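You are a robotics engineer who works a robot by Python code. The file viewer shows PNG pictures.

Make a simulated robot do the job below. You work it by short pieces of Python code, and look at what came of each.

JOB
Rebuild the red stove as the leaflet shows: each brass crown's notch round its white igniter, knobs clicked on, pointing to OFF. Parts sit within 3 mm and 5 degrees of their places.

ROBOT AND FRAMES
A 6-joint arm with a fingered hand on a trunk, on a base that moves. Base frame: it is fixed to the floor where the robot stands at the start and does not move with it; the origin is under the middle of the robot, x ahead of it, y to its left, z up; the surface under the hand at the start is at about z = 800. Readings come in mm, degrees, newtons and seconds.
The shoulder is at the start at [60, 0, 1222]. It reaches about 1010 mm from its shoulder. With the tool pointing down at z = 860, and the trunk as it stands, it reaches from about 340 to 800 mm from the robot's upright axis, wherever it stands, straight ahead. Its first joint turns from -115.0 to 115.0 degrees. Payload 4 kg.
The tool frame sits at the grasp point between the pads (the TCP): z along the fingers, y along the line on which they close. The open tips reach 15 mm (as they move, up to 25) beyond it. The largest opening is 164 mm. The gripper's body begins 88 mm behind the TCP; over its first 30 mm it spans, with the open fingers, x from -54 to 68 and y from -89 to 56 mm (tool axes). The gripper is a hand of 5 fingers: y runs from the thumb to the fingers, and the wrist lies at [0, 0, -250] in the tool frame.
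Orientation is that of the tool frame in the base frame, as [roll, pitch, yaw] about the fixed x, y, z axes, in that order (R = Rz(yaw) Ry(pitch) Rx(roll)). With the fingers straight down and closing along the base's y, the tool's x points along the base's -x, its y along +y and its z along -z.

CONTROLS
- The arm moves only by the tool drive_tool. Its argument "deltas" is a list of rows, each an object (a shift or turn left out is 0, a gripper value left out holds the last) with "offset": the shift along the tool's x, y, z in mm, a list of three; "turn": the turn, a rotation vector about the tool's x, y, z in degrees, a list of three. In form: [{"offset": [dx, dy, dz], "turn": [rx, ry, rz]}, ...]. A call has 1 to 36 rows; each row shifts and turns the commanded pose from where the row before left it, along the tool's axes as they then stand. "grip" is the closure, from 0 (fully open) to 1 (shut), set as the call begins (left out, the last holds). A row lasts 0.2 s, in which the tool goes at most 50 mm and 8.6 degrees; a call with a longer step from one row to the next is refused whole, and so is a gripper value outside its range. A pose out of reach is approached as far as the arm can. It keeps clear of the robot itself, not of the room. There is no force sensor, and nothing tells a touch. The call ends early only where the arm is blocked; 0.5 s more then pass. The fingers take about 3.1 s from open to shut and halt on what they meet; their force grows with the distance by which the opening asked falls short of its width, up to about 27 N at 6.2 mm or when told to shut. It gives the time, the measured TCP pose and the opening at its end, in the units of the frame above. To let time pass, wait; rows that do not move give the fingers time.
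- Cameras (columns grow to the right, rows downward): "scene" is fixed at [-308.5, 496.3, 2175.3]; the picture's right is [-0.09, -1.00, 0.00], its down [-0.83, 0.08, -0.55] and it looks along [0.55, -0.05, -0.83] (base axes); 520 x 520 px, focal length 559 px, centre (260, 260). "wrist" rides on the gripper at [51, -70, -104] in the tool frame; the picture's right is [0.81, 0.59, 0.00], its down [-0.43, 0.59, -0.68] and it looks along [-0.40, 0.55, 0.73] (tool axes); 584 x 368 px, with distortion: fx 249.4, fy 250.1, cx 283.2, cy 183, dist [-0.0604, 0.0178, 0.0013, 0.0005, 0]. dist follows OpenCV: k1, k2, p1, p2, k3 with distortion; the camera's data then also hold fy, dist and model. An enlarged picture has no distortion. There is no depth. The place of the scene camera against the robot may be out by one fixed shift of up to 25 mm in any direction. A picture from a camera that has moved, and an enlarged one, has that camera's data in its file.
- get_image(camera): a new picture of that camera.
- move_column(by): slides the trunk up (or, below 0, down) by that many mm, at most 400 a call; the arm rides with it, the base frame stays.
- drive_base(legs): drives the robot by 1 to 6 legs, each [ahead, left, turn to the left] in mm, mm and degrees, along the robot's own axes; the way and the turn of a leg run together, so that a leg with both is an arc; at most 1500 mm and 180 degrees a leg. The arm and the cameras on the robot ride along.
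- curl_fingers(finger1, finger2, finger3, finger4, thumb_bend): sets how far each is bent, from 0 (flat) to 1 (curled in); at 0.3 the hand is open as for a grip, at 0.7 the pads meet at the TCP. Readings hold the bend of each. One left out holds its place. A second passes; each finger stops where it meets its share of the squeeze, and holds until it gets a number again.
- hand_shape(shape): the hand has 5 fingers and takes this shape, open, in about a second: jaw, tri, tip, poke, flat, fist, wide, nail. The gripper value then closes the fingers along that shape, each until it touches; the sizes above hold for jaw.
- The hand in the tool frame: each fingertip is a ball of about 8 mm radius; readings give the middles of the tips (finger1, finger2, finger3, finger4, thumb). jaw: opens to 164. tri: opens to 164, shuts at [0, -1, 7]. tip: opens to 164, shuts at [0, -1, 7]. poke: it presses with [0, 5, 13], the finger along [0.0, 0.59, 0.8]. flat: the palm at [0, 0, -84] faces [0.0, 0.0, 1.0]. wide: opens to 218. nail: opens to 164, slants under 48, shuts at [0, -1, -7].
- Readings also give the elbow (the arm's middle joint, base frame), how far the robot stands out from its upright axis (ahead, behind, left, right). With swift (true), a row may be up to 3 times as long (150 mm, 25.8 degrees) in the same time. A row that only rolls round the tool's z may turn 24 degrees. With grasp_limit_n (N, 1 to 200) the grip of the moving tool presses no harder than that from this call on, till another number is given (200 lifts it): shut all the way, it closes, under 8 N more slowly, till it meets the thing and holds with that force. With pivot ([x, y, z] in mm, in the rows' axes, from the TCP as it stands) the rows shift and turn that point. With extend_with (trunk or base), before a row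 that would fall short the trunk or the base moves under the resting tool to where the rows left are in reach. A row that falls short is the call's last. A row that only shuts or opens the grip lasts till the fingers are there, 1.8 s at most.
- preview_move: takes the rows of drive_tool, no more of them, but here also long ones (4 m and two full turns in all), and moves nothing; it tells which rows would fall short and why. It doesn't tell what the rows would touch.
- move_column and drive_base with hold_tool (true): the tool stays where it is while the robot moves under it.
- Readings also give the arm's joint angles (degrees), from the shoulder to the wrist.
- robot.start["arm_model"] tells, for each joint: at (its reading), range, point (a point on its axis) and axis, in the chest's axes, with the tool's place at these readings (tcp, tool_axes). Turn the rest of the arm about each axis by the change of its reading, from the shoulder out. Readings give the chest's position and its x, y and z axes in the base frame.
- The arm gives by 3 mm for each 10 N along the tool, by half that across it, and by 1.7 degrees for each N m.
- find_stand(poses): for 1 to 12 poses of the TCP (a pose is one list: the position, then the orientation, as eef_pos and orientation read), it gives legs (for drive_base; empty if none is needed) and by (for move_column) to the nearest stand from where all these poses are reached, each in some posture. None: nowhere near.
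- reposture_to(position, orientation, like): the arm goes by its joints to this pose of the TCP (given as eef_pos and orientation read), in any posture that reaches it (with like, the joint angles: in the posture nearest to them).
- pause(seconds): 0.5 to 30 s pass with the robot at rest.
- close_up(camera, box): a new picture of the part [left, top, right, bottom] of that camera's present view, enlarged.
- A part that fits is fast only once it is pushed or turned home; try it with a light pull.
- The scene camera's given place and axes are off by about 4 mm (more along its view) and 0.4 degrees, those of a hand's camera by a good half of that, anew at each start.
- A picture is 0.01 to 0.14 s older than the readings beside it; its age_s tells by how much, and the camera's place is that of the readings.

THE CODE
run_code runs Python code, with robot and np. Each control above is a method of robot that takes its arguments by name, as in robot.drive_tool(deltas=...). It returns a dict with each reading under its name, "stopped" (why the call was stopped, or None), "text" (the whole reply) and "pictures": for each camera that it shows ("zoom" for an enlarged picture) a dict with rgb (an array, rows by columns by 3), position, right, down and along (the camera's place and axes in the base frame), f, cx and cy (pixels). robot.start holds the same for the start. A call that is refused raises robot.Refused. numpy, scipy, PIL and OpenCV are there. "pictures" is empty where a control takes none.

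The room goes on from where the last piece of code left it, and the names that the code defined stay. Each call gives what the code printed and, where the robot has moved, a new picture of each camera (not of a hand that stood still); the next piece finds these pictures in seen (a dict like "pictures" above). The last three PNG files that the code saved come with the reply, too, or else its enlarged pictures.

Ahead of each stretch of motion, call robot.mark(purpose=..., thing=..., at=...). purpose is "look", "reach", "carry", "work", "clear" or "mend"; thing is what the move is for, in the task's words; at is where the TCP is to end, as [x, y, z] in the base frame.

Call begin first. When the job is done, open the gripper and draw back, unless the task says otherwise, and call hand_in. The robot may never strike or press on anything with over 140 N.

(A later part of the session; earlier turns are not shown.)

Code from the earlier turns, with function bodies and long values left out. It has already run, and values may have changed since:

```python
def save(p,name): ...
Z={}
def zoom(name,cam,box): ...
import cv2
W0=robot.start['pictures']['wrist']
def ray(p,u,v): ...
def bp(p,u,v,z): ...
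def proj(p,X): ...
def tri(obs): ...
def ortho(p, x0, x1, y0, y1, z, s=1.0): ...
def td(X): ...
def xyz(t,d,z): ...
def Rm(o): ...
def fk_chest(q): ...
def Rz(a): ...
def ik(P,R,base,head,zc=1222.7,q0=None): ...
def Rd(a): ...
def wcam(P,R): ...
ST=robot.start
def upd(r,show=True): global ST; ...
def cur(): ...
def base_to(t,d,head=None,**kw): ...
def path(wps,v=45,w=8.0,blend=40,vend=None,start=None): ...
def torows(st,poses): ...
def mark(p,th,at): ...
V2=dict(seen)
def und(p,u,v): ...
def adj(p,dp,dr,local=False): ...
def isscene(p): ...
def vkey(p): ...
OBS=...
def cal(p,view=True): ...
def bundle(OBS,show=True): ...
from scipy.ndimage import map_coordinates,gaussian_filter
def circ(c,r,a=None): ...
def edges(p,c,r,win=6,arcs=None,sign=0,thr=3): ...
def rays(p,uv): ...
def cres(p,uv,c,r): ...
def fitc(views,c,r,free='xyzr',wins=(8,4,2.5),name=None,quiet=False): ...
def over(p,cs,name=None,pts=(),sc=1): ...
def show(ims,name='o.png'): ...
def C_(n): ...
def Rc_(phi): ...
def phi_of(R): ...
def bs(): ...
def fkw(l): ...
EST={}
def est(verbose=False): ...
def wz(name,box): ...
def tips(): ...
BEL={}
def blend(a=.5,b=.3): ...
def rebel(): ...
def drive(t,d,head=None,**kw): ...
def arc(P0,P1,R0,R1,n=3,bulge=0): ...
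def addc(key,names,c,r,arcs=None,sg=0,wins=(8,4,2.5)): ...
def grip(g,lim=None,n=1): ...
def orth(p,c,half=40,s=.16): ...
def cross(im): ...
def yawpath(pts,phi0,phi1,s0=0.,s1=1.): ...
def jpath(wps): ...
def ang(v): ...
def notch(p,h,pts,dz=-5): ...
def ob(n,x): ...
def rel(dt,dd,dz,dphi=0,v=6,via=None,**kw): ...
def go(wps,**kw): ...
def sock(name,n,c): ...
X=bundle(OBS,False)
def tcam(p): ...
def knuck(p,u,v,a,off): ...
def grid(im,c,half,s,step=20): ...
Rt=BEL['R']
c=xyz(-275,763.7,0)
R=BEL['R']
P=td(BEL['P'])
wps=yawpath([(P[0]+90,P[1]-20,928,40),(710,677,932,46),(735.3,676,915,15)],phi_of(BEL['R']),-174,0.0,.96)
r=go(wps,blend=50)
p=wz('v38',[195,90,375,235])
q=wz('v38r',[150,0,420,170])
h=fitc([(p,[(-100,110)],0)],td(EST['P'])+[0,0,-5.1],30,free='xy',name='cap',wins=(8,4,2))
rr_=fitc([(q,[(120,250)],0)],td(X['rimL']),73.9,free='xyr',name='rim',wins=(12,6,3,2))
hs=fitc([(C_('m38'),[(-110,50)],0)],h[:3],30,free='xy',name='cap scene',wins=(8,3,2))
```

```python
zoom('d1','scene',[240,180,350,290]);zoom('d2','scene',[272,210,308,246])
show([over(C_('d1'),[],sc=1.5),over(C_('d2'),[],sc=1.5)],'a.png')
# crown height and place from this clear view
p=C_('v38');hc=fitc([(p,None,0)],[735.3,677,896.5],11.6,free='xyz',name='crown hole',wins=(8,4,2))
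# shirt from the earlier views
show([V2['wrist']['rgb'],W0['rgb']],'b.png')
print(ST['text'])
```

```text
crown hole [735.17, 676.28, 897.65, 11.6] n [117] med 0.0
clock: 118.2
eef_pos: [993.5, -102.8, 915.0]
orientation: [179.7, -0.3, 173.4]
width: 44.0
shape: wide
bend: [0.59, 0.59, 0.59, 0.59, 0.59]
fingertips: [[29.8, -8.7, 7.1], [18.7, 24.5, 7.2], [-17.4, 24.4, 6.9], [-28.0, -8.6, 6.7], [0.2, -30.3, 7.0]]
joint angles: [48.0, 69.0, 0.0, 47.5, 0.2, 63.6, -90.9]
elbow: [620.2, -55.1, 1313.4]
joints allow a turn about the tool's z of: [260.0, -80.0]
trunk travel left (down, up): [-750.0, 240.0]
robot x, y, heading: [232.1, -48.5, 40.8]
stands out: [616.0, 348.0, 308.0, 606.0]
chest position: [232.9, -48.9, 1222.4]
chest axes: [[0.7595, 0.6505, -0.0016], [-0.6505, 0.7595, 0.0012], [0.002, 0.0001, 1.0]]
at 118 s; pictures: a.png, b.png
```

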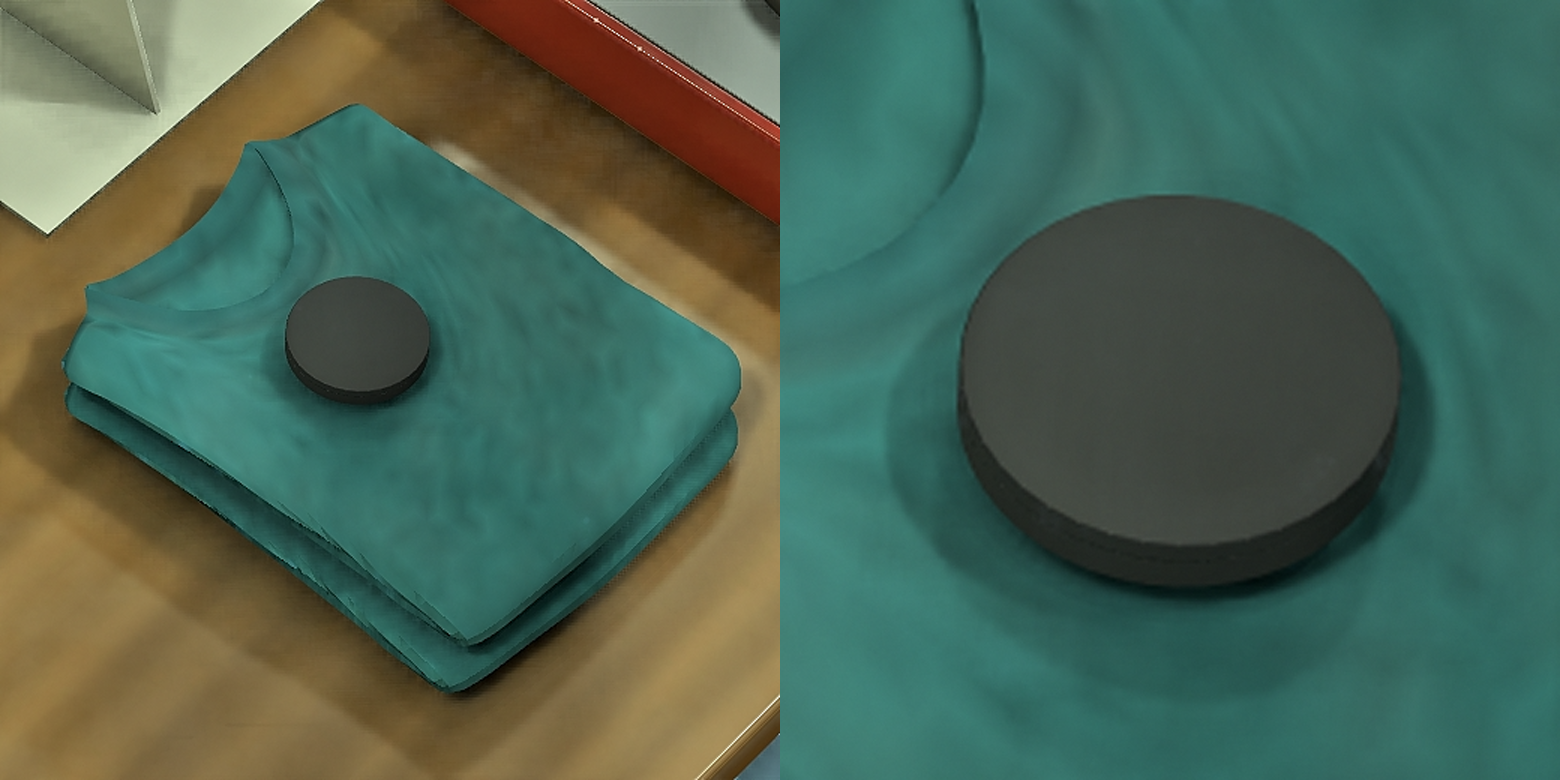

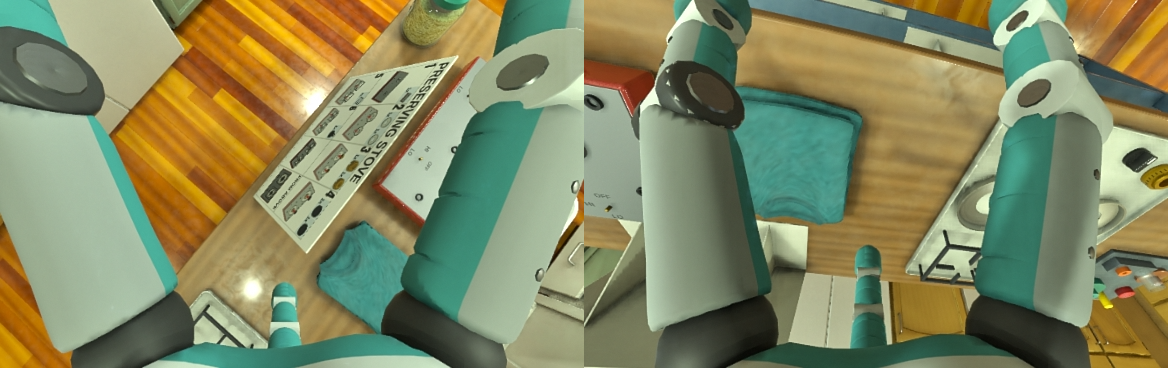

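```python
OBS['crLset']=[ob('v38',hc),ob('v34',fitc([(C_('v34'),None,0)],[735.6,677,897],11.6,free='xyr',name='v34',wins=(4,2)))]
for z in (840,850,860): print(fitc([(C_('d2'),[(-120,60)],0)],td(bp(C_('d2'),401/1.5,370/1.5,z)),30,free='xyr',name='cap',wins=(8,4,2)))
print(tri([(C_('d1'),88/1.5,286/1.5),(cal(V2['wrist']),320,264)]),tri([(C_('d1'),247/1.5,144/1.5),(cal(V2['wrist']),346,229)]))
c=td(bp(C_('d2'),401/1.5,370/1.5,850))
mark('mend','large burner cap',xyz(c[0],c[1],856))
blend(.7)
wps=yawpath([(700,677,935,25),(c[0]+40,c[1],930,46),(c[0],c[1],905,25)],phi_of(BEL['R']),-138,0.05,.93)
r=go(wps,grip=1-74/218,blend=50)
p=wz('v39',[195,40,375,170])
h=fitc([(p,[(-90,170)],0)],c,30,free='xyr',name='cap',wins=(25,14,8,4,2))
show([over(p,[h],sc=2)],'a.png')
```

```text
v34 [735.62, 677.08, 897.0, 11.6] n [111] med 0.03
cap [225.47, 714.64, 840.0, 30.31] n [57] med 0.05
[225.5 714.6 840.   30.3]
cap [219.46, 709.91, 850.0, 30.08] n [57] med 0.05
[219.5 709.9 850.   30.1]
cap [213.45, 705.19, 860.0, 29.86] n [57] med 0.05
[213.4 705.2 860.   29.9]
(array([727. , 415. , 829.5]), [np.float64(0.18070430632714235), np.float64(0.1807043063269915)]) (array([802.5, 338.2, 825.9]), [np.float64(1.0976117661422509), np.float64(1.0976117661421816)])
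t 122.4 stop None td [221.6 711.1 905.4] ori [-179.8, -0.1, -150.7] w 73.6 q [2.4, 39.2, 0.0, 106.9, -0.3, 33.9, -81.0] base [190.2 141.6] 40.8
est [220.8 710.6 905.1] phi -138.16 tilt [ 0.1 -0.1] | eef [0.8 0.5 0.3] cam [-0.6  0.4  0.7] fk [-0.1 -0.5 -0.5]
  est-cmd [1.3 1.  0.1] [-0.08, -0.15, -0.16]
cap [218.6, 710.05, 850.0, 30.24] n [76] med 0.01
at 122 s; pictures: scene, wrist, a.png
```

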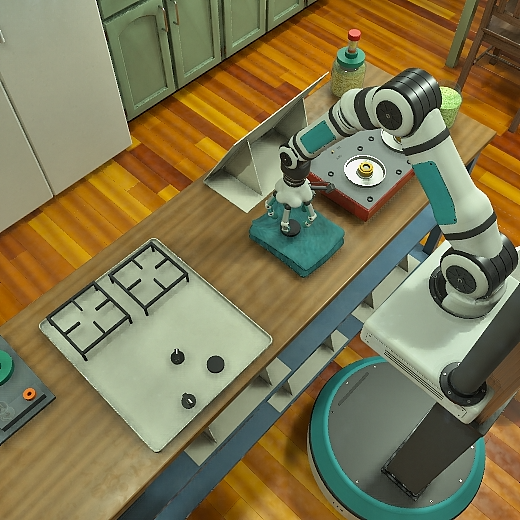

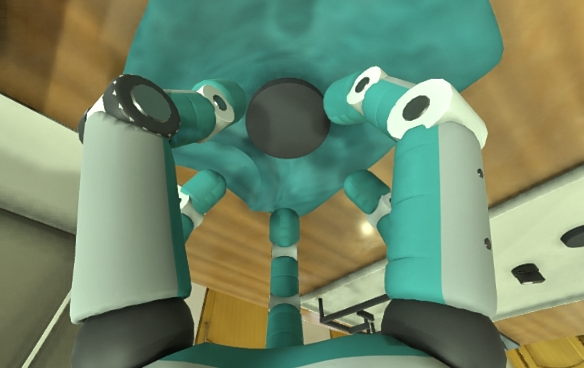

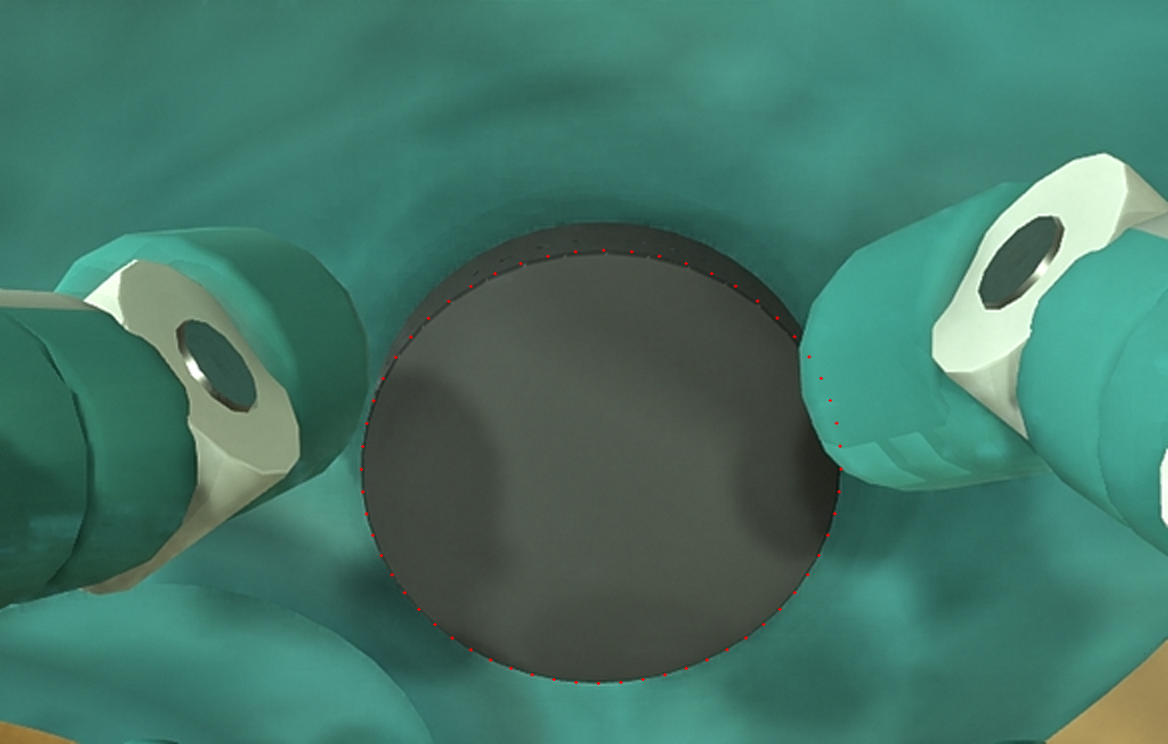

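```python
h=fitc([(p,[(-90,170)],0)],h[:3],30.04,free='xyz',name='cap',wins=(4,2))
Rt=BEL['R'];blend(.8,.3)
c=xyz(h[0],h[1],0)
r=go([(c+[0,0,875],Rt,12),(c+[0,0,h[2]+2.5],Rt,6)],blend=25);print(r['fingertips'])
p=wz('v40',[195,100,375,245])
h=fitc([(p,[(-80,160)],0)],h[:3],30.04,free='xyz',name='cap',wins=(14,8,4,2));print(tips(),h[:3]-td(EST['P']))
zoom('m40','scene',[265,200,315,250])
show([over(p,[h],sc=2),over(C_('m40'),[],sc=1.5)],'a.png')
```

```text
cap [218.99, 709.63, 851.02, 30.04] n [76] med 0.03
t 124.2 stop None td [218.5 709.2 854.2] ori [-179.9, 0.0, -150.6] w 73.8 q [2.2, 45.6, 0.0, 105.7, 0.0, 28.7, -81.0] base [190.2 141.6] 40.8
est [218.2 707.3 853.2] phi -138.15 tilt [ 0. -0.] | eef [0.3 1.9 1. ] cam [ 0.  -1.  -0.1] fk [-0.1 -0.4 -0.4]
  est-cmd [-0.8 -2.3 -0.3] [-0.04, -0.05, -0.15]
[[41.6, -14.1, 6.7], [27.5, 35.7, 6.3], [-26.2, 36.2, 7.6], [-41.8, -13.9, 6.3], [0.4, -44.9, 6.9]]
cap [219.01, 708.94, 847.78, 30.04] n [73] med 0.02
[[223.2 663.7 846.6]
 [177.5 688.  846.9]
 [188.3 740.6 845.6]
 [240.6 745.3 846.9]
 [262.  697.5 846.4]] [ 0.8  1.6 -5.5]
at 124 s; pictures: scene, wrist, a.png
```

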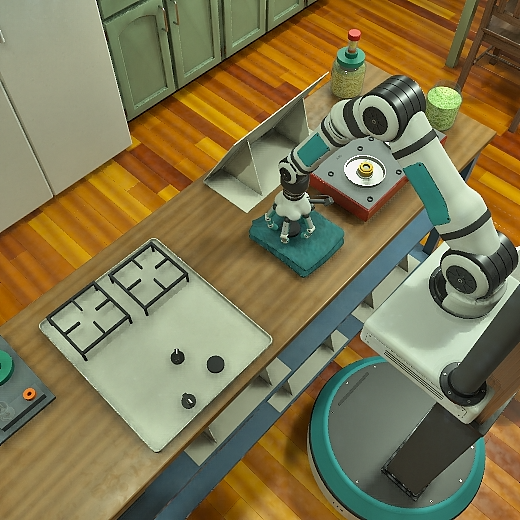

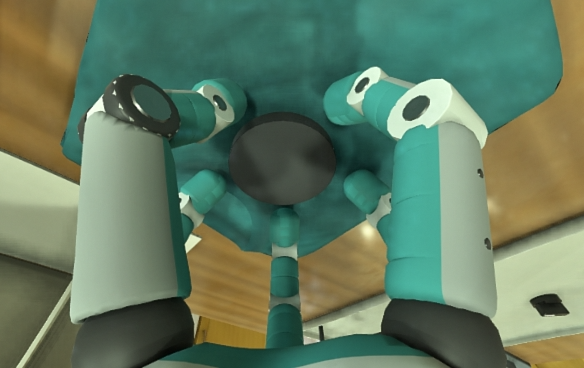

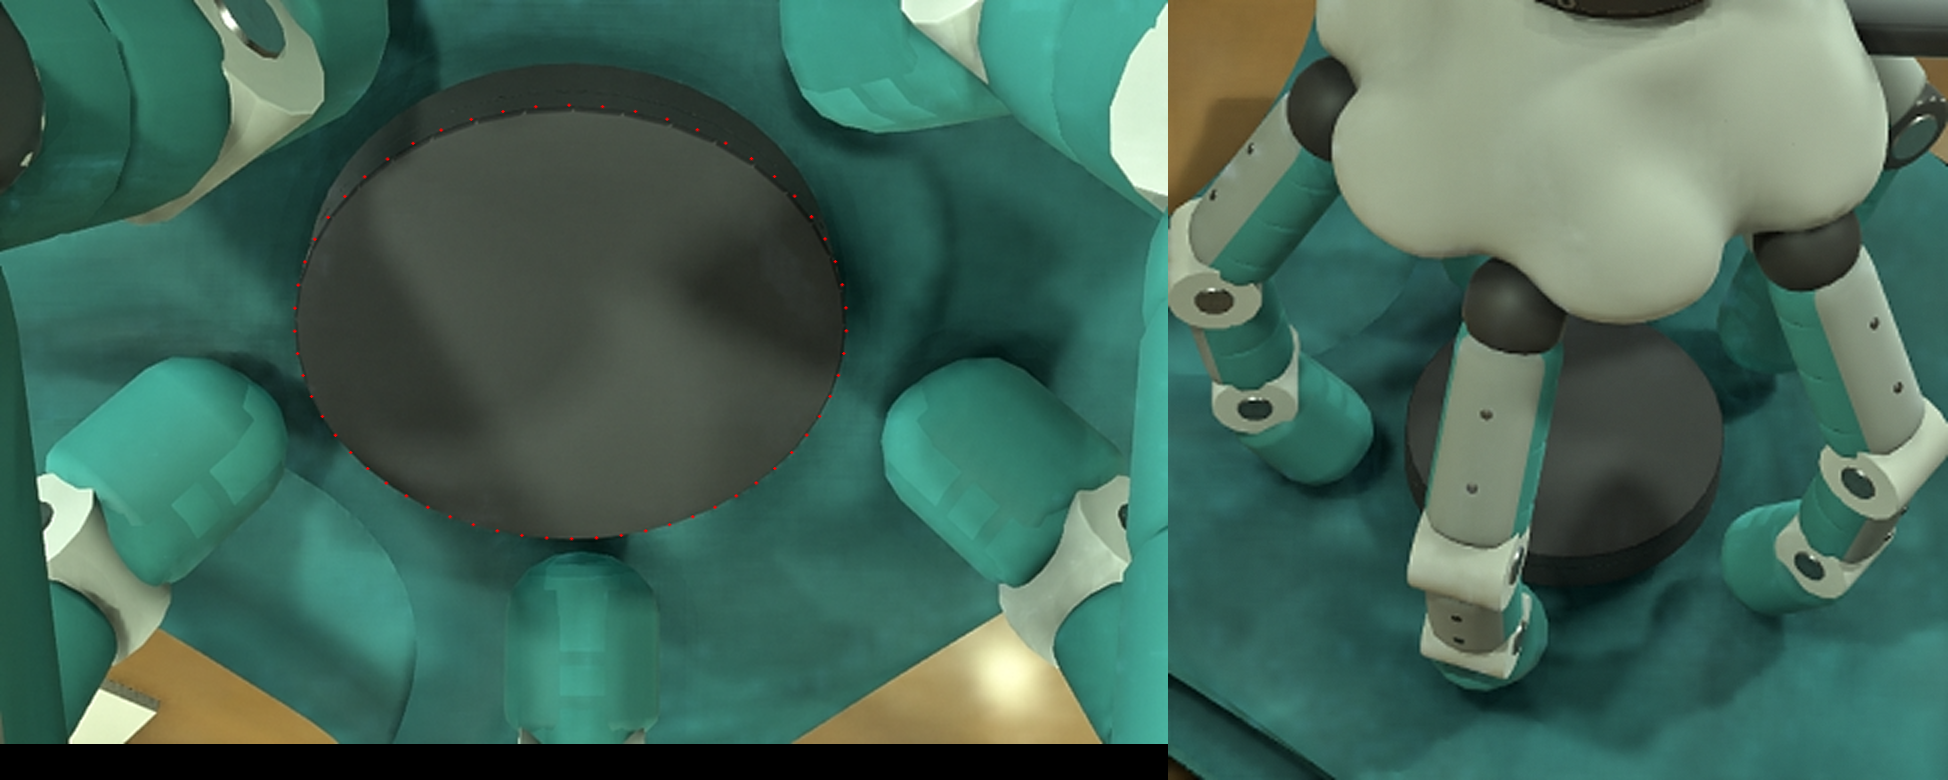

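```python
zoom('d3','scene',[272,210,308,246]);zoom('d4','scene',[240,180,350,290])
a=fitc([(C_('d3'),[(-150,-60),(130,200)],0)],[219,709.6,850],30.08,free='xy',name='now',wins=(10,4,2))
b=fitc([(C_('d2'),[(-150,-60),(130,200)],0)],[219,709.6,850],30.08,free='xy',name='before',wins=(10,4,2))
df=np.abs(Z['d4']['rgb'].astype(int)-Z['d1']['rgb'].astype(int)).clip(0,85).astype('uint8')*3
show([over(C_('d3'),[b],sc=1.5),cv2.resize(df,None,fx=1.5,fy=1.5)],'a.png')
```

```text
now [218.04, 709.35, 850.0, 30.08] n [45] med 0.09
before [219.51, 710.37, 850.0, 30.08] n [54] med 0.11
at 124 s; pictures: a.png
```

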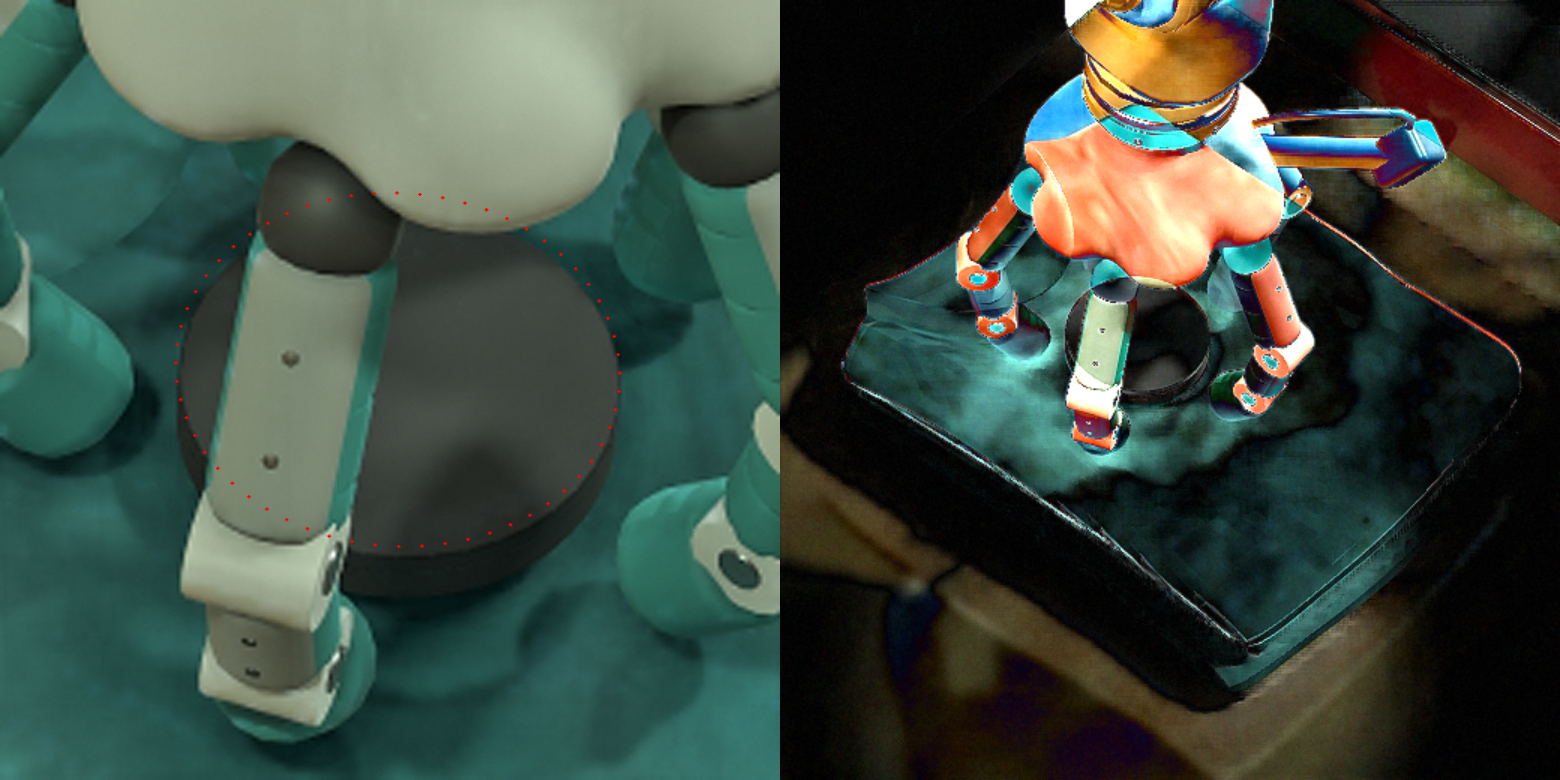

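```python
def capm(name,arc,r=30.04,dz=-5.3,sh=True):
    p=wz(name,[195,100,375,245])
    h=fitc([(p,arc,0)],td(EST['P'])+[0,0,dz],r,free='xyz',name='cap',wins=(12,8,4,2));print('  in hand',h[:3]-td(EST['P']),'tips z',np.array(ST['fingertips'])[:,2].mean().round(2),'r',np.hypot(*np.array(ST['fingertips'])[:,:2].T).mean().round(2))
    if sh: show([over(p,[h],sc=2)],'a.png')
    return h
grip(1-44/218,6)
ph=phi_of(EST['R']);A=[(ph+60,ph+90),(ph+130,ph+160),(ph+200,ph+230),(ph+270,ph+300)]
h=capm('v41',A)
r=rel(0,0,-7,v=4)
h=capm('v42',A)
```

```text
t 125.5 stop None td [218.3 709.9 853.1] ori [-179.7, 0.0, -150.7] w 58.7 q [2.2, 45.6, 0.0, 105.7, -0.3, 28.7, -80.7] base [190.2 141.6] 40.8
[0.57, 0.57, 0.56, 0.57, 0.56] [[33.2, -10.5, 5.8], [21.4, 29.2, 5.8], [-20.8, 29.8, 6.1], [-34.2, -11.1, 5.5], [0.2, -35.1, 5.8]]
est [218.3 708.3 853. ] phi -138.2 tilt [ 0.2 -0. ] | eef [-0.   1.6  0.1] cam [-0.5  0.6  0.5] fk [ 0.3 -1.1 -0.3]
cap [217.54, 709.59, 847.48, 30.04] n [38] med 0.02
  in hand [-0.8  1.3 -5.5] tips z 5.8 r 35.68
t 126.3 stop None td [219.1 708.9 851.1] ori [-179.7, 0.1, -150.7] w 58.5 q [2.2, 46.2, 0.0, 105.4, -0.3, 28.3, -80.8] base [190.2 141.6] 40.8
est [218.4 708.5 850. ] phi -138.14 tilt [0.2 0.1] | eef [0.7 0.4 1.1] cam [-0.2 -0.5  0.1] fk [-0.3  0.  -0.6]
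  est-cmd [-0.6 -1.2  3.5] [0.07, -0.21, -0.14]
cap [219.77, 707.18, 847.49, 30.04] n [34] med 0.16
  in hand [ 1.4 -1.3 -2.5] tips z 5.8 r 35.68
at 126 s; pictures: scene, wrist, a.png
```

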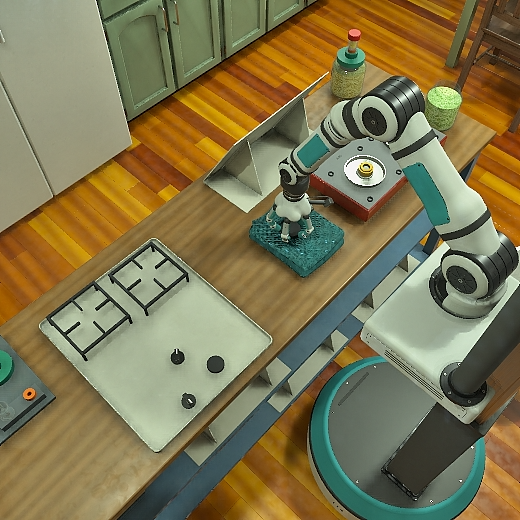

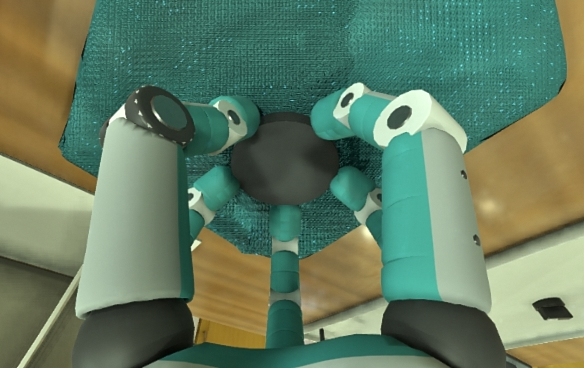

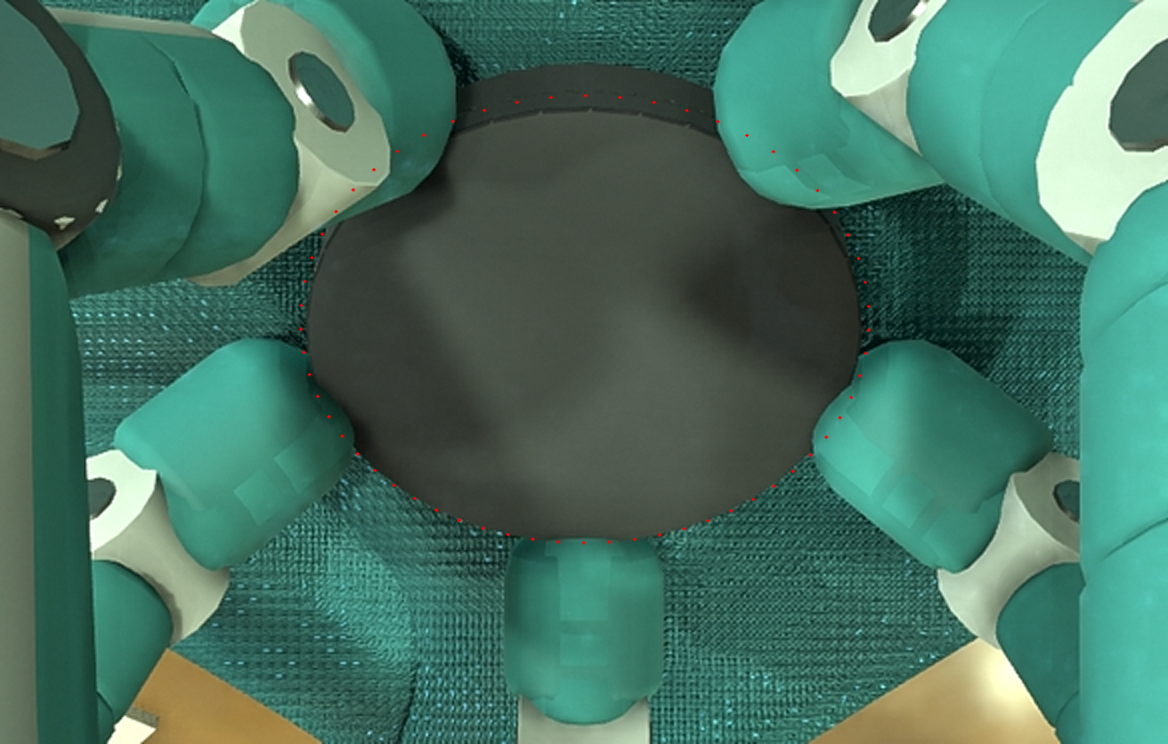

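```python
def prof(name):
    p=wz(name,[225,100,345,215]);im=gaussian_filter(p['rgb'].astype(float),(.7,.7,0));H,W_=im.shape[:2]
    col=im[:,W_//2-6:W_//2+6].mean(1);row=im[int(H*.47)-4:int(H*.47)+4].mean(0)
    def e(a,lo,hi):
        g=np.linalg.norm(a[2:]-a[:-2],axis=1);j=lo+g[lo:hi].argmax();w=g[j-1:j+2];return round(j+1+.5*(w[0]-w[2])/(w[0]-2*w[1]+w[2]),2)
    sc=p['f']/150
    print(name,'top',e(col,15,70),'bottom',e(col,H-90,H-10),'left',e(row,90,150),'right',e(row,W_-150,W_-90),'px/mm',round(sc,2),'tips',np.hypot(*np.array(ST['fingertips'])[:,:2].T).round(1),np.array(ST['fingertips'])[:,2],ST['width'],ST['clock']);return p
a=prof('v43')
r=rel(0,0,26,v=8)
b=prof('v44')
upd(robot.pause(seconds=3),False);est()
c=prof('v45')
show([a['rgb'],b['rgb'],c['rgb']],'a.png')
```

```text
v43 top 68.92 bottom 339.29 left 112.01 right 491.32 px/mm 5.35 tips [34.8 36.2 36.3 36.  35.1] [5.8 5.8 6.1 5.5 5.8] 58.5 126.3
t 127.5 stop None td [219.1 710.2 872.9] ori [-179.7, -0.1, -150.7] w 58.5 q [2.1, 43.2, 0.0, 106.4, -0.3, 30.4, -80.7] base [190.2 141.6] 40.8
est [218.5 708.8 871.6] phi -138.17 tilt [ 0.1 -0.1] | eef [0.5 1.3 1.3] cam [-1.9 -0.6 -0.5] fk [ 0.7 -0.4 -0.4]
  est-cmd [-0.5 -0.8 -0.9] [-0.1, -0.14, -0.17]
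v44 top 38.11 bottom 339.38 left 119.38 right 462.09 px/mm 5.35 tips [34.8 36.2 36.1 36.  35.1] [5.8 5.8 6.4 5.5 5.8] 58.5 127.5
v45 top 38.47 bottom 340.18 left 118.63 right 461.29 px/mm 5.35 tips [34.8 36.2 36.1 36.6 35.1] [5.8 5.8 6.4 5.4 5.8] 59.0 130.5
at 130 s; pictures: scene, wrist, a.png
```

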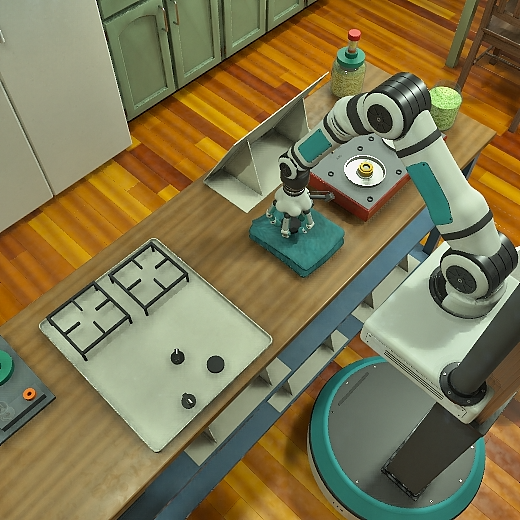

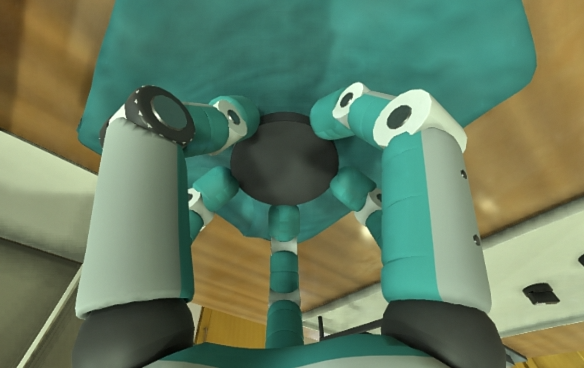

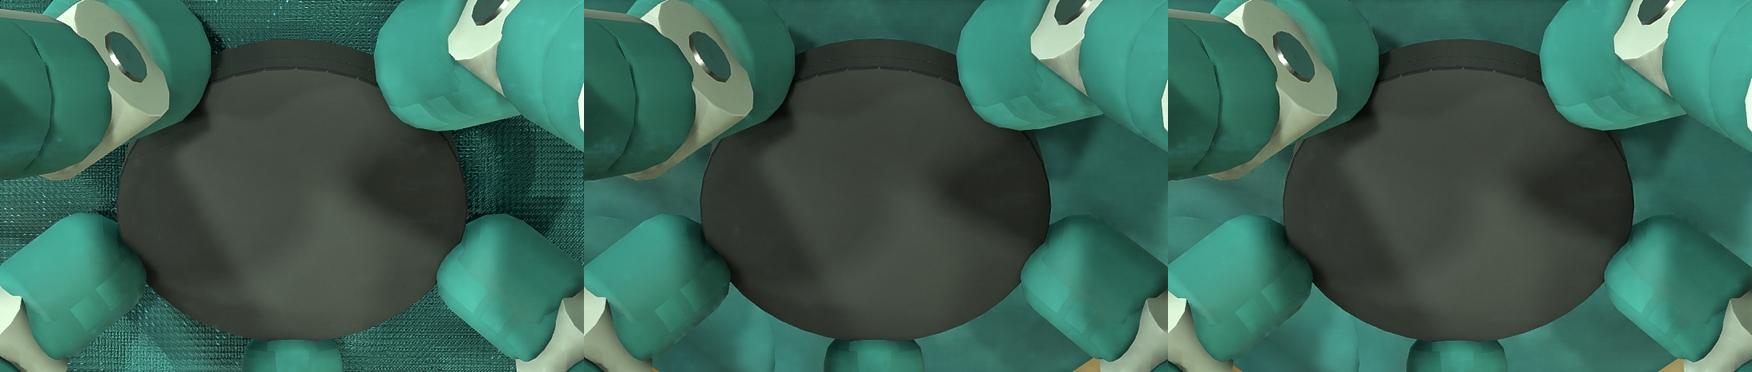

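```python
grip(1-40/218,16)
a=prof('v46')
upd(robot.pause(seconds=2),False);est()
b=prof('v47')
show([c['rgb'],a['rgb'],b['rgb']],'a.png')
```

```text
t 131.2 stop None td [219.1 710.2 872.8] ori [-179.7, -0.1, -150.7] w 59.7 q [2.2, 43.2, 0.0, 106.4, -0.3, 30.4, -80.7] base [190.2 141.6] 40.8
[0.58, 0.57, 0.57, 0.57, 0.56] [[32.0, -10.6, 5.0], [20.8, 28.7, 5.5], [-21.6, 28.9, 5.3], [-32.8, -11.4, 5.6], [0.6, -33.8, 5.1]]
est [218.9 708.9 871.6] phi -138.21 tilt [ 0.1 -0.1] | eef [0.2 1.2 1.2] cam [-2.2 -0.6 -0.7] fk [ 1.  -0.3 -0.3]
v46 top 42.81 bottom 341.69 left 120.47 right 460.99 px/mm 5.35 tips [33.7 35.4 36.1 34.7 33.8] [5.  5.5 5.3 5.6 5.1] 59.7 131.2
v47 top 43.06 bottom 341.81 left 120.81 right 461.05 px/mm 5.35 tips [33.4 35.4 36.1 34.7 33.8] [5.5 5.5 5.3 5.6 5.1] 59.6 133.2
at 133 s; pictures: scene, wrist, a.png
```

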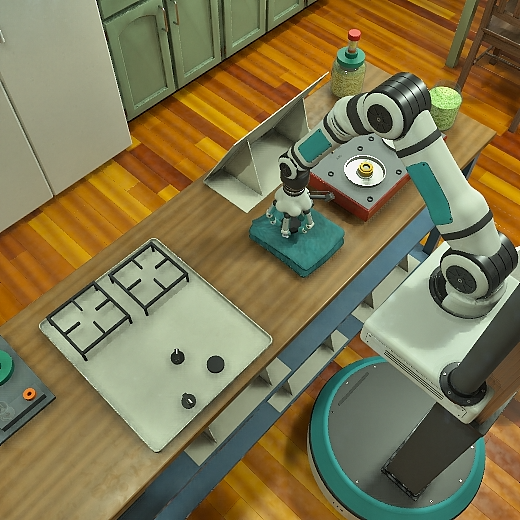

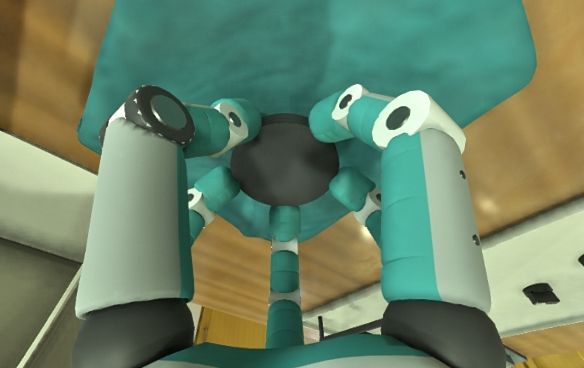

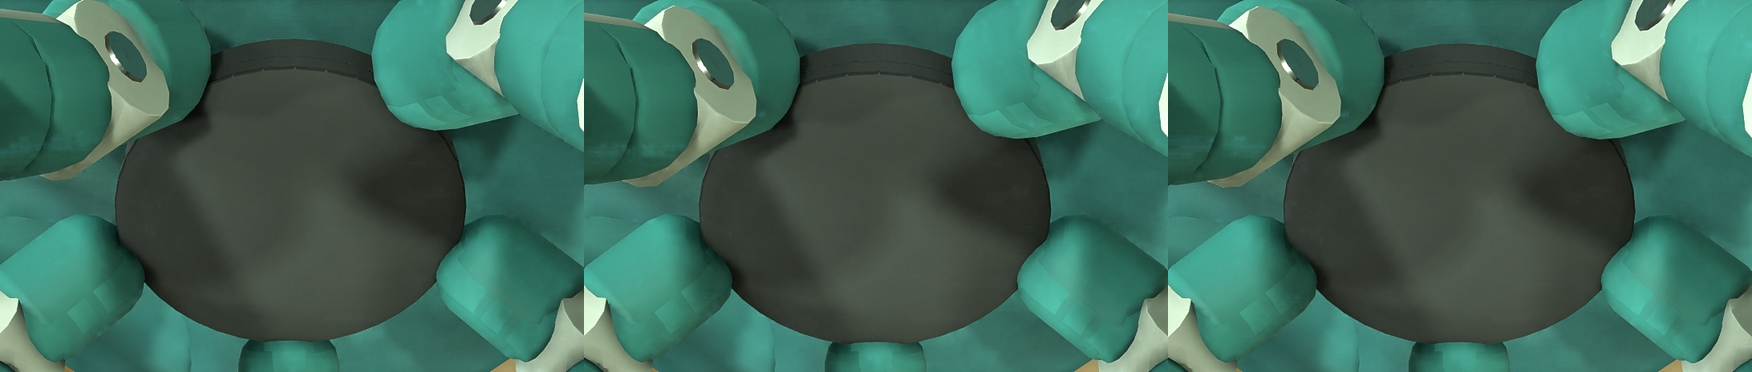

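```python
mark('carry','large burner cap',xyz(735.3,676.8,906))
blend(.7)
wps=yawpath([(340,703,920,28),(715,677.5,921,32),(735.3,676.3,915,12)],phi_of(BEL['R']),-174,0.0,.96)
r=go(wps,blend=70)
a=prof('v48')
p=wz('v49',[195,90,375,235]);q=wz('v49r',[150,0,420,170]);zoom('m49','scene',[380,108,430,158])
A=[(-110,-80),(-45,-15),(25,55),(90,120)]
h=fitc([(p,A,0)],td(EST['P'])+[0,0,-5],30.04,free='xyz',name='cap',wins=(8,4,2))
rr_=fitc([(q,[(120,250)],0)],td(X['rimL']),73.9,free='xyz',name='rim',wins=(12,6,3,2))
hs=fitc([(C_('m49'),[(-110,50),(90,140)],0)],h[:3],30,free='xy',name='cap scene',wins=(8,3,2))
show([over(p,[h],sc=2),over(C_('m49'),[hs],sc=2)],'a.png');show([over(q,[rr_],sc=1.5)],'b.png')
```

```text
t 138.5 stop None td [736.4 679.2 916. ] ori [-179.8, 0.2, 173.6] w 59.0 q [47.8, 69.0, 0.0, 47.4, -0.1, 63.4, -90.7] base [190.2 141.6] 40.8
est [735.4 678.3 914.6] phi -173.96 tilt [ 0.1 -0. ] | eef [1.  0.9 1.4] cam [-0.4 -0.3  0.2] fk [-0.3 -0.3 -0.8]
  est-cmd [ 0.1  2.  -0.4] [-0.02, -0.15, 0.04]
v48 top 40.09 bottom 341.0 left 119.97 right 460.75 px/mm 5.35 tips [33.9 35.4 36.1 34.7 33.8] [5.1 5.5 5.3 5.6 5.1] 59.0 138.5
cap [735.77, 679.54, 910.21, 30.04] n [40] med 0.09
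rim [734.69, 678.71, 881.69, 73.9] n [38] med 0.05
cap scene [736.36, 678.66, 910.21, 30.0] n [48] med 0.15
at 139 s; pictures: scene, wrist, b.png
```

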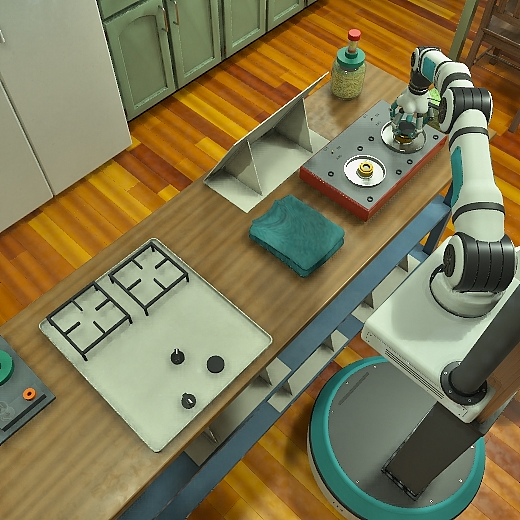

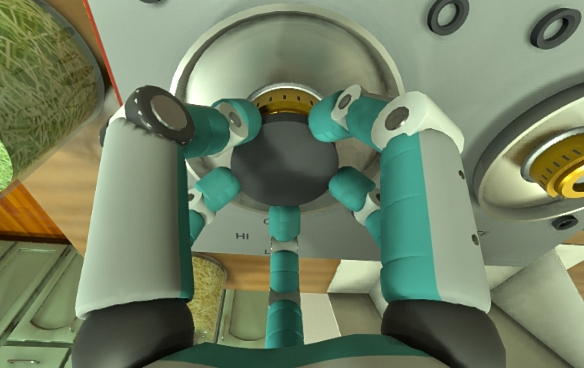

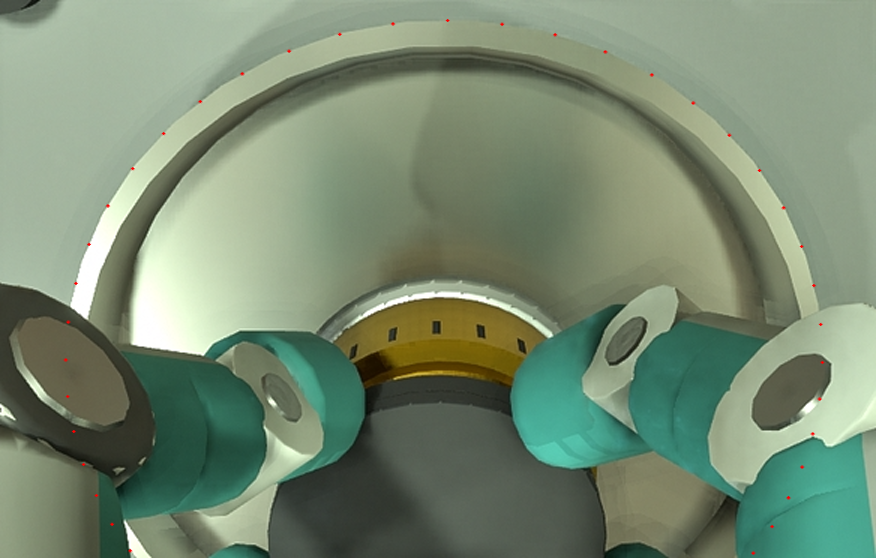

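```python
r38=fitc([(C_('v38r'),[(120,250)],0)],td(X['rimL']),73.9,free='xyz',name='rim38',wins=(12,6,3,2))
cr=rr_[:3]+hc[:3]-r38[:3];print('crown',cr,'offset wrist',cr-h[:3])
cs=fitc([(C_('m34'),[(100,260)],0)],[735.3,677,892],30,free='xy',name='crown shoulder scene',wins=(8,3,2));print('offset scene',cs[:2]-hs[:2])
sh_=fitc([(p,[(165,215)],0)],cr-[0,0,5],30,free='xy',name='shoulder wrist',wins=(6,3,2))
show([over(p,[h,np.r_[cr[:2],cr[2]-5,30],np.r_[cr[:2],cr[2]-23,30]],sc=2),over(C_('m49'),[hs,cs],sc=1.5)],'a.png')
```

```text
rim38 [734.81, 678.14, 882.35, 73.9] n [38] med 0.04
crown [735.1 676.9 897. ] offset wrist [ -0.7  -2.7 -13.2]
crown shoulder scene [734.81, 676.25, 892.0, 30.0] n [53] med 0.07
offset scene [-1.5 -2.4]
shoulder wrist [734.96, 677.04, 891.99, 30.0] n [17] med 0.04
at 139 s; pictures: a.png
```

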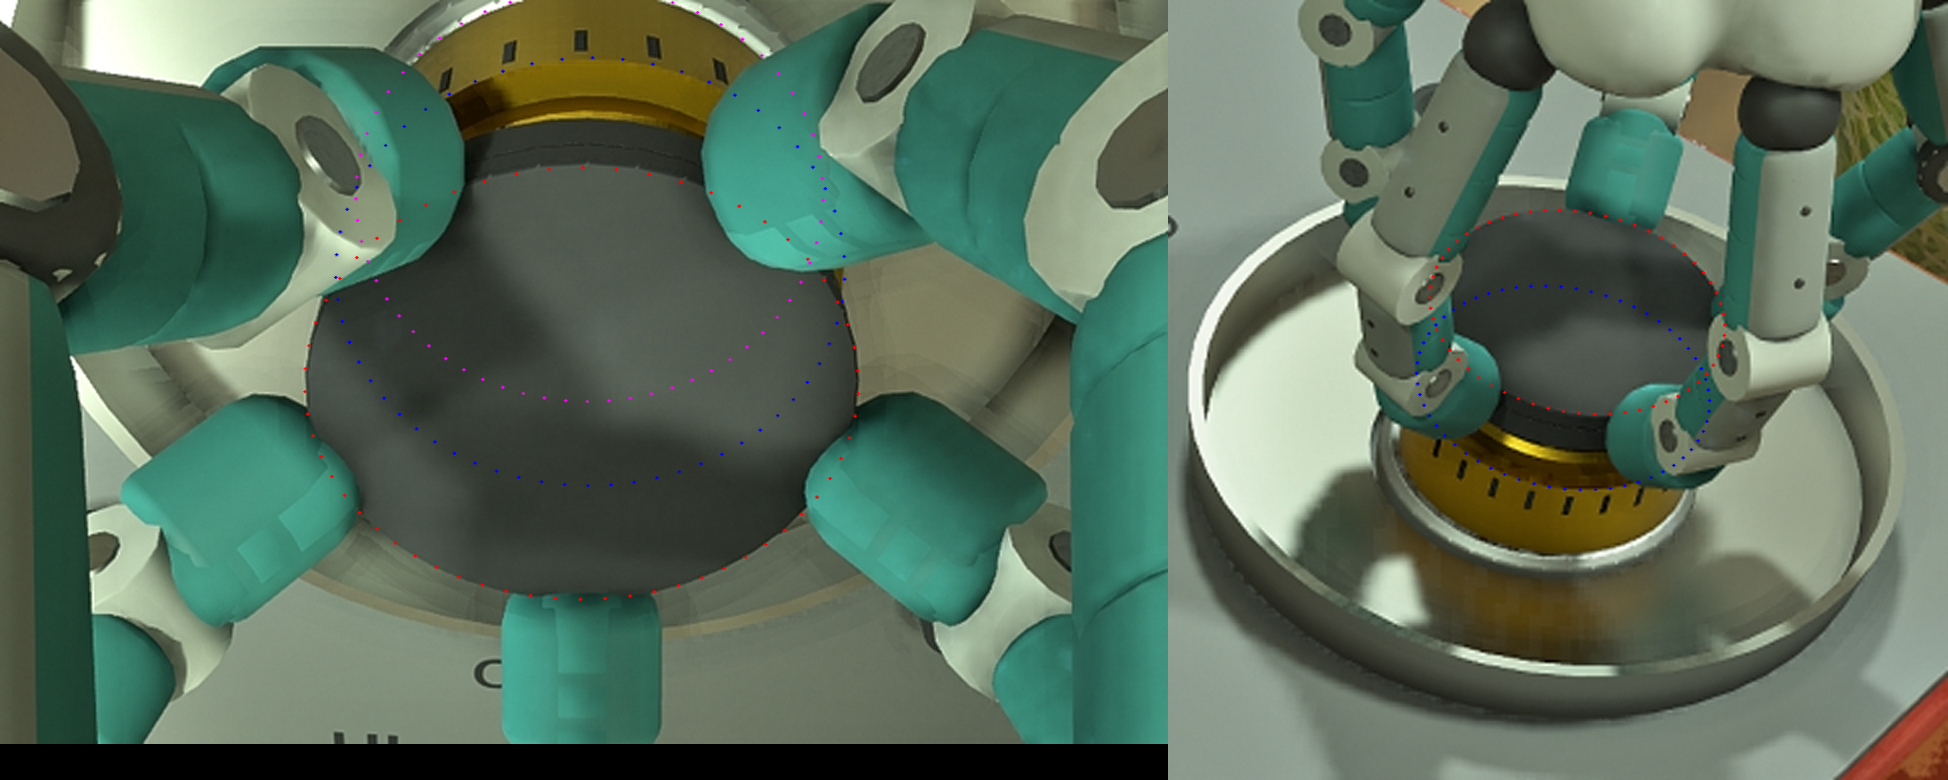

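```python
def capoff(n):
    p=wz(n,[195,90,375,235]);q=wz(n+'r',[150,0,420,170]);zoom('m'+n,'scene',[380,108,430,158])
    h=fitc([(p,A,0)],td(EST['P'])+[.4,1.2,-4.4],30.04,free='xyz',name='cap',wins=(8,4,2))
    rr_=fitc([(q,[(120,250)],0)],td(X['rimL']),73.9,free='xyz',name='rim',wins=(12,6,3,2))
    hs=fitc([(C_('m'+n),[(-110,50),(90,140)],0)],h[:3],30,free='xy',name='cap scene',wins=(8,3,2))
    cr=rr_[:3]+hc[:3]-r38[:3];print('wrist',cr-h[:3],'scene',cs[:2]-hs[:2])
    show([over(p,[h],sc=2),over(C_('m'+n),[],sc=1.5)],'a.png');return cr-h[:3],cs[:2]-hs[:2]
r=rel(-1,-2.5,-2.5,v=3)
o=capoff('v50')
```

```text
t 139.3 stop None td [736.2 675.7 913.1] ori [-179.8, 0.2, 173.6] w 59.0 q [47.9, 68.6, 0.0, 48.5, -0.1, 62.7, -90.8] base [190.2 141.6] 40.8
est [734.7 675.4 912.1] phi -173.98 tilt [ 0.2 -0. ] | eef [1.5 0.3 1. ] cam [-0.3 -0.5 -0.5] fk [-0.6  0.1 -0.3]
  est-cmd [ 0.4  1.6 -0.4] [-0.01, -0.16, 0.02]
cap [735.05, 676.65, 907.74, 30.04] n [40] med 0.1
rim [734.83, 678.35, 881.41, 73.9] n [36] med 0.04
cap scene [735.49, 676.34, 907.74, 30.0] n [47] med 0.18
wrist [  0.1  -0.2 -11. ] scene [-0.7 -0.1]
at 139 s; pictures: scene, wrist, a.png
```

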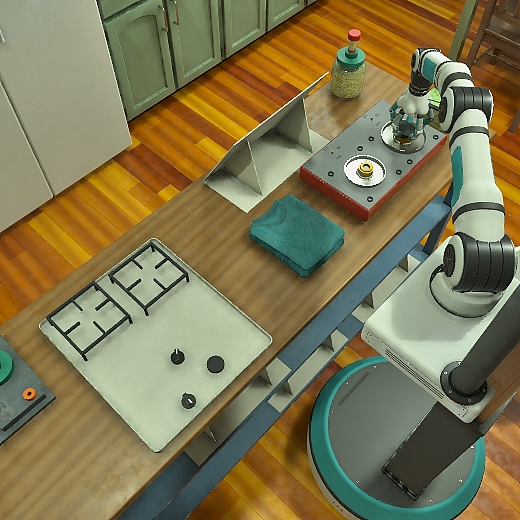

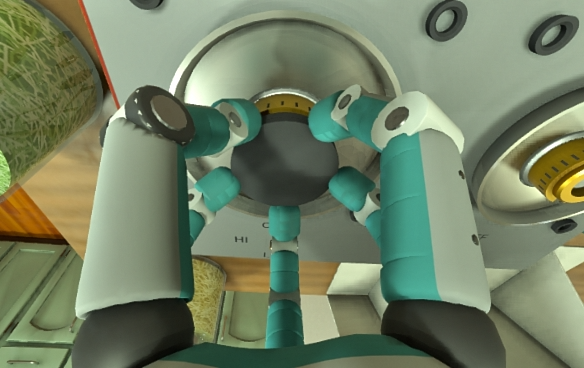

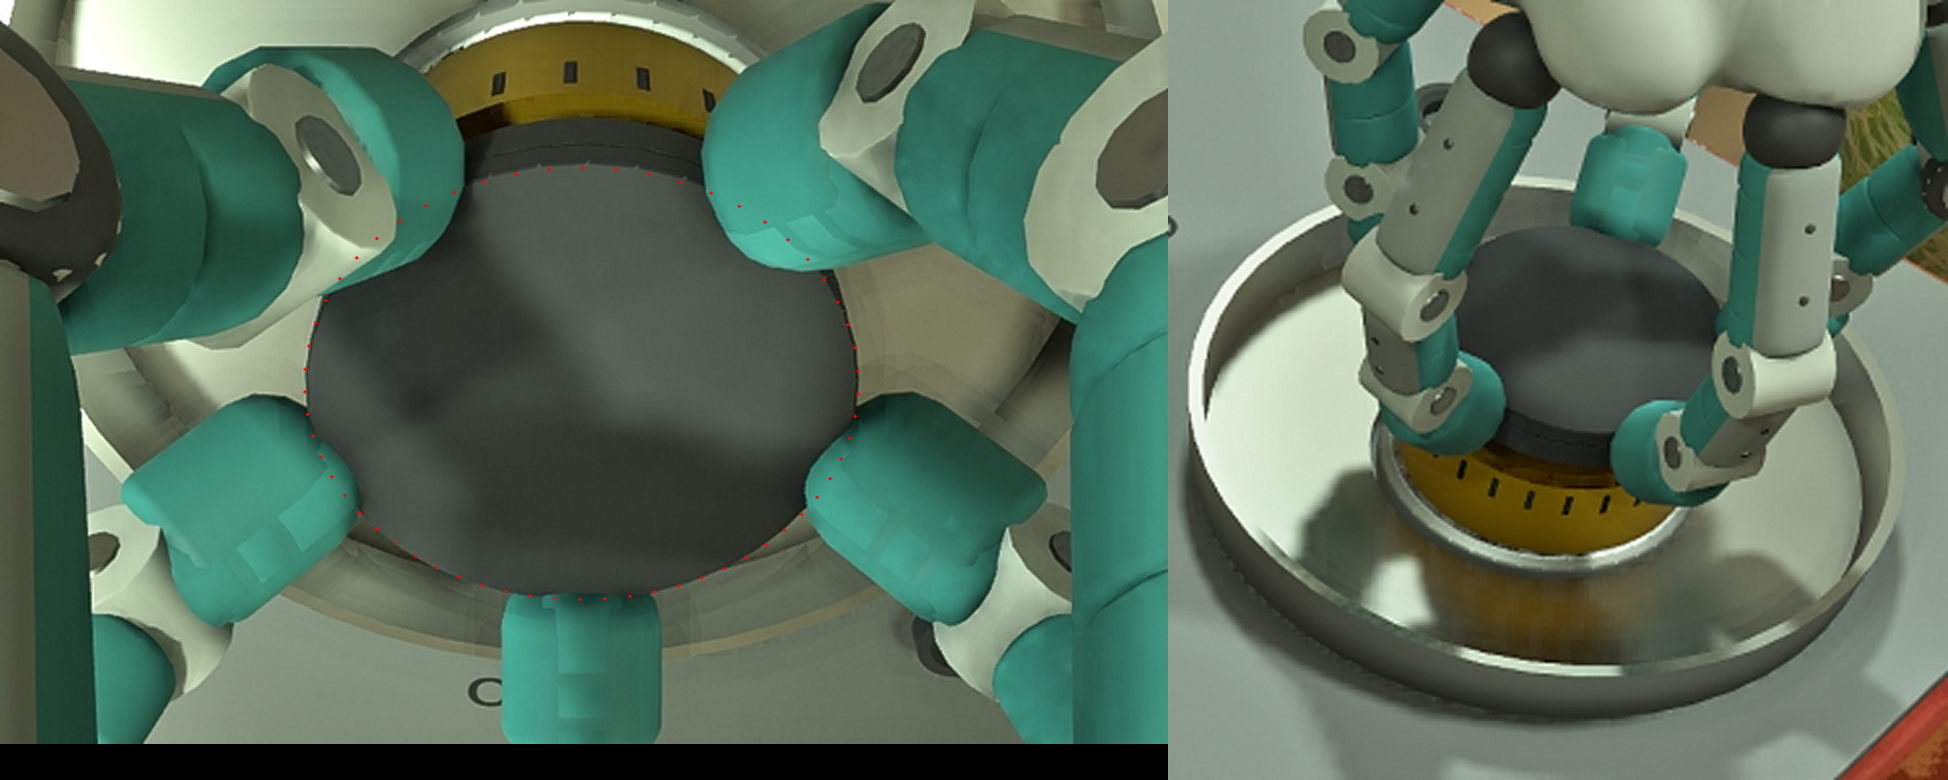

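```python
r=rel(-.3,-.3,-8,v=3)
o=capoff('v51')
```

```text
t 140.5 stop None td [735.  674.  907.6] ori [-179.8, 0.2, 173.6] w 59.1 q [47.9, 69.1, 0.0, 48.5, -0.1, 62.1, -90.8] base [190.2 141.6] 40.8
est [734.1 675.2 906.1] phi -173.94 tilt [0.1 0.1] | eef [ 0.9 -1.1  1.5] cam [-0.6  0.5 -0.8] fk [-0.1  0.3 -0.3]
  est-cmd [0.1 1.7 1.6] [0.06, -0.15, 0.06]
cap [734.55, 676.41, 901.84, 30.04] n [39] med 0.09
rim [734.92, 678.4, 882.44, 73.9] n [34] med 0.04
cap scene [733.99, 675.64, 901.84, 30.0] n [52] med 0.23
wrist [ 0.7  0.1 -4.1] scene [0.8 0.6]
at 140 s; pictures: scene, wrist, a.png
```

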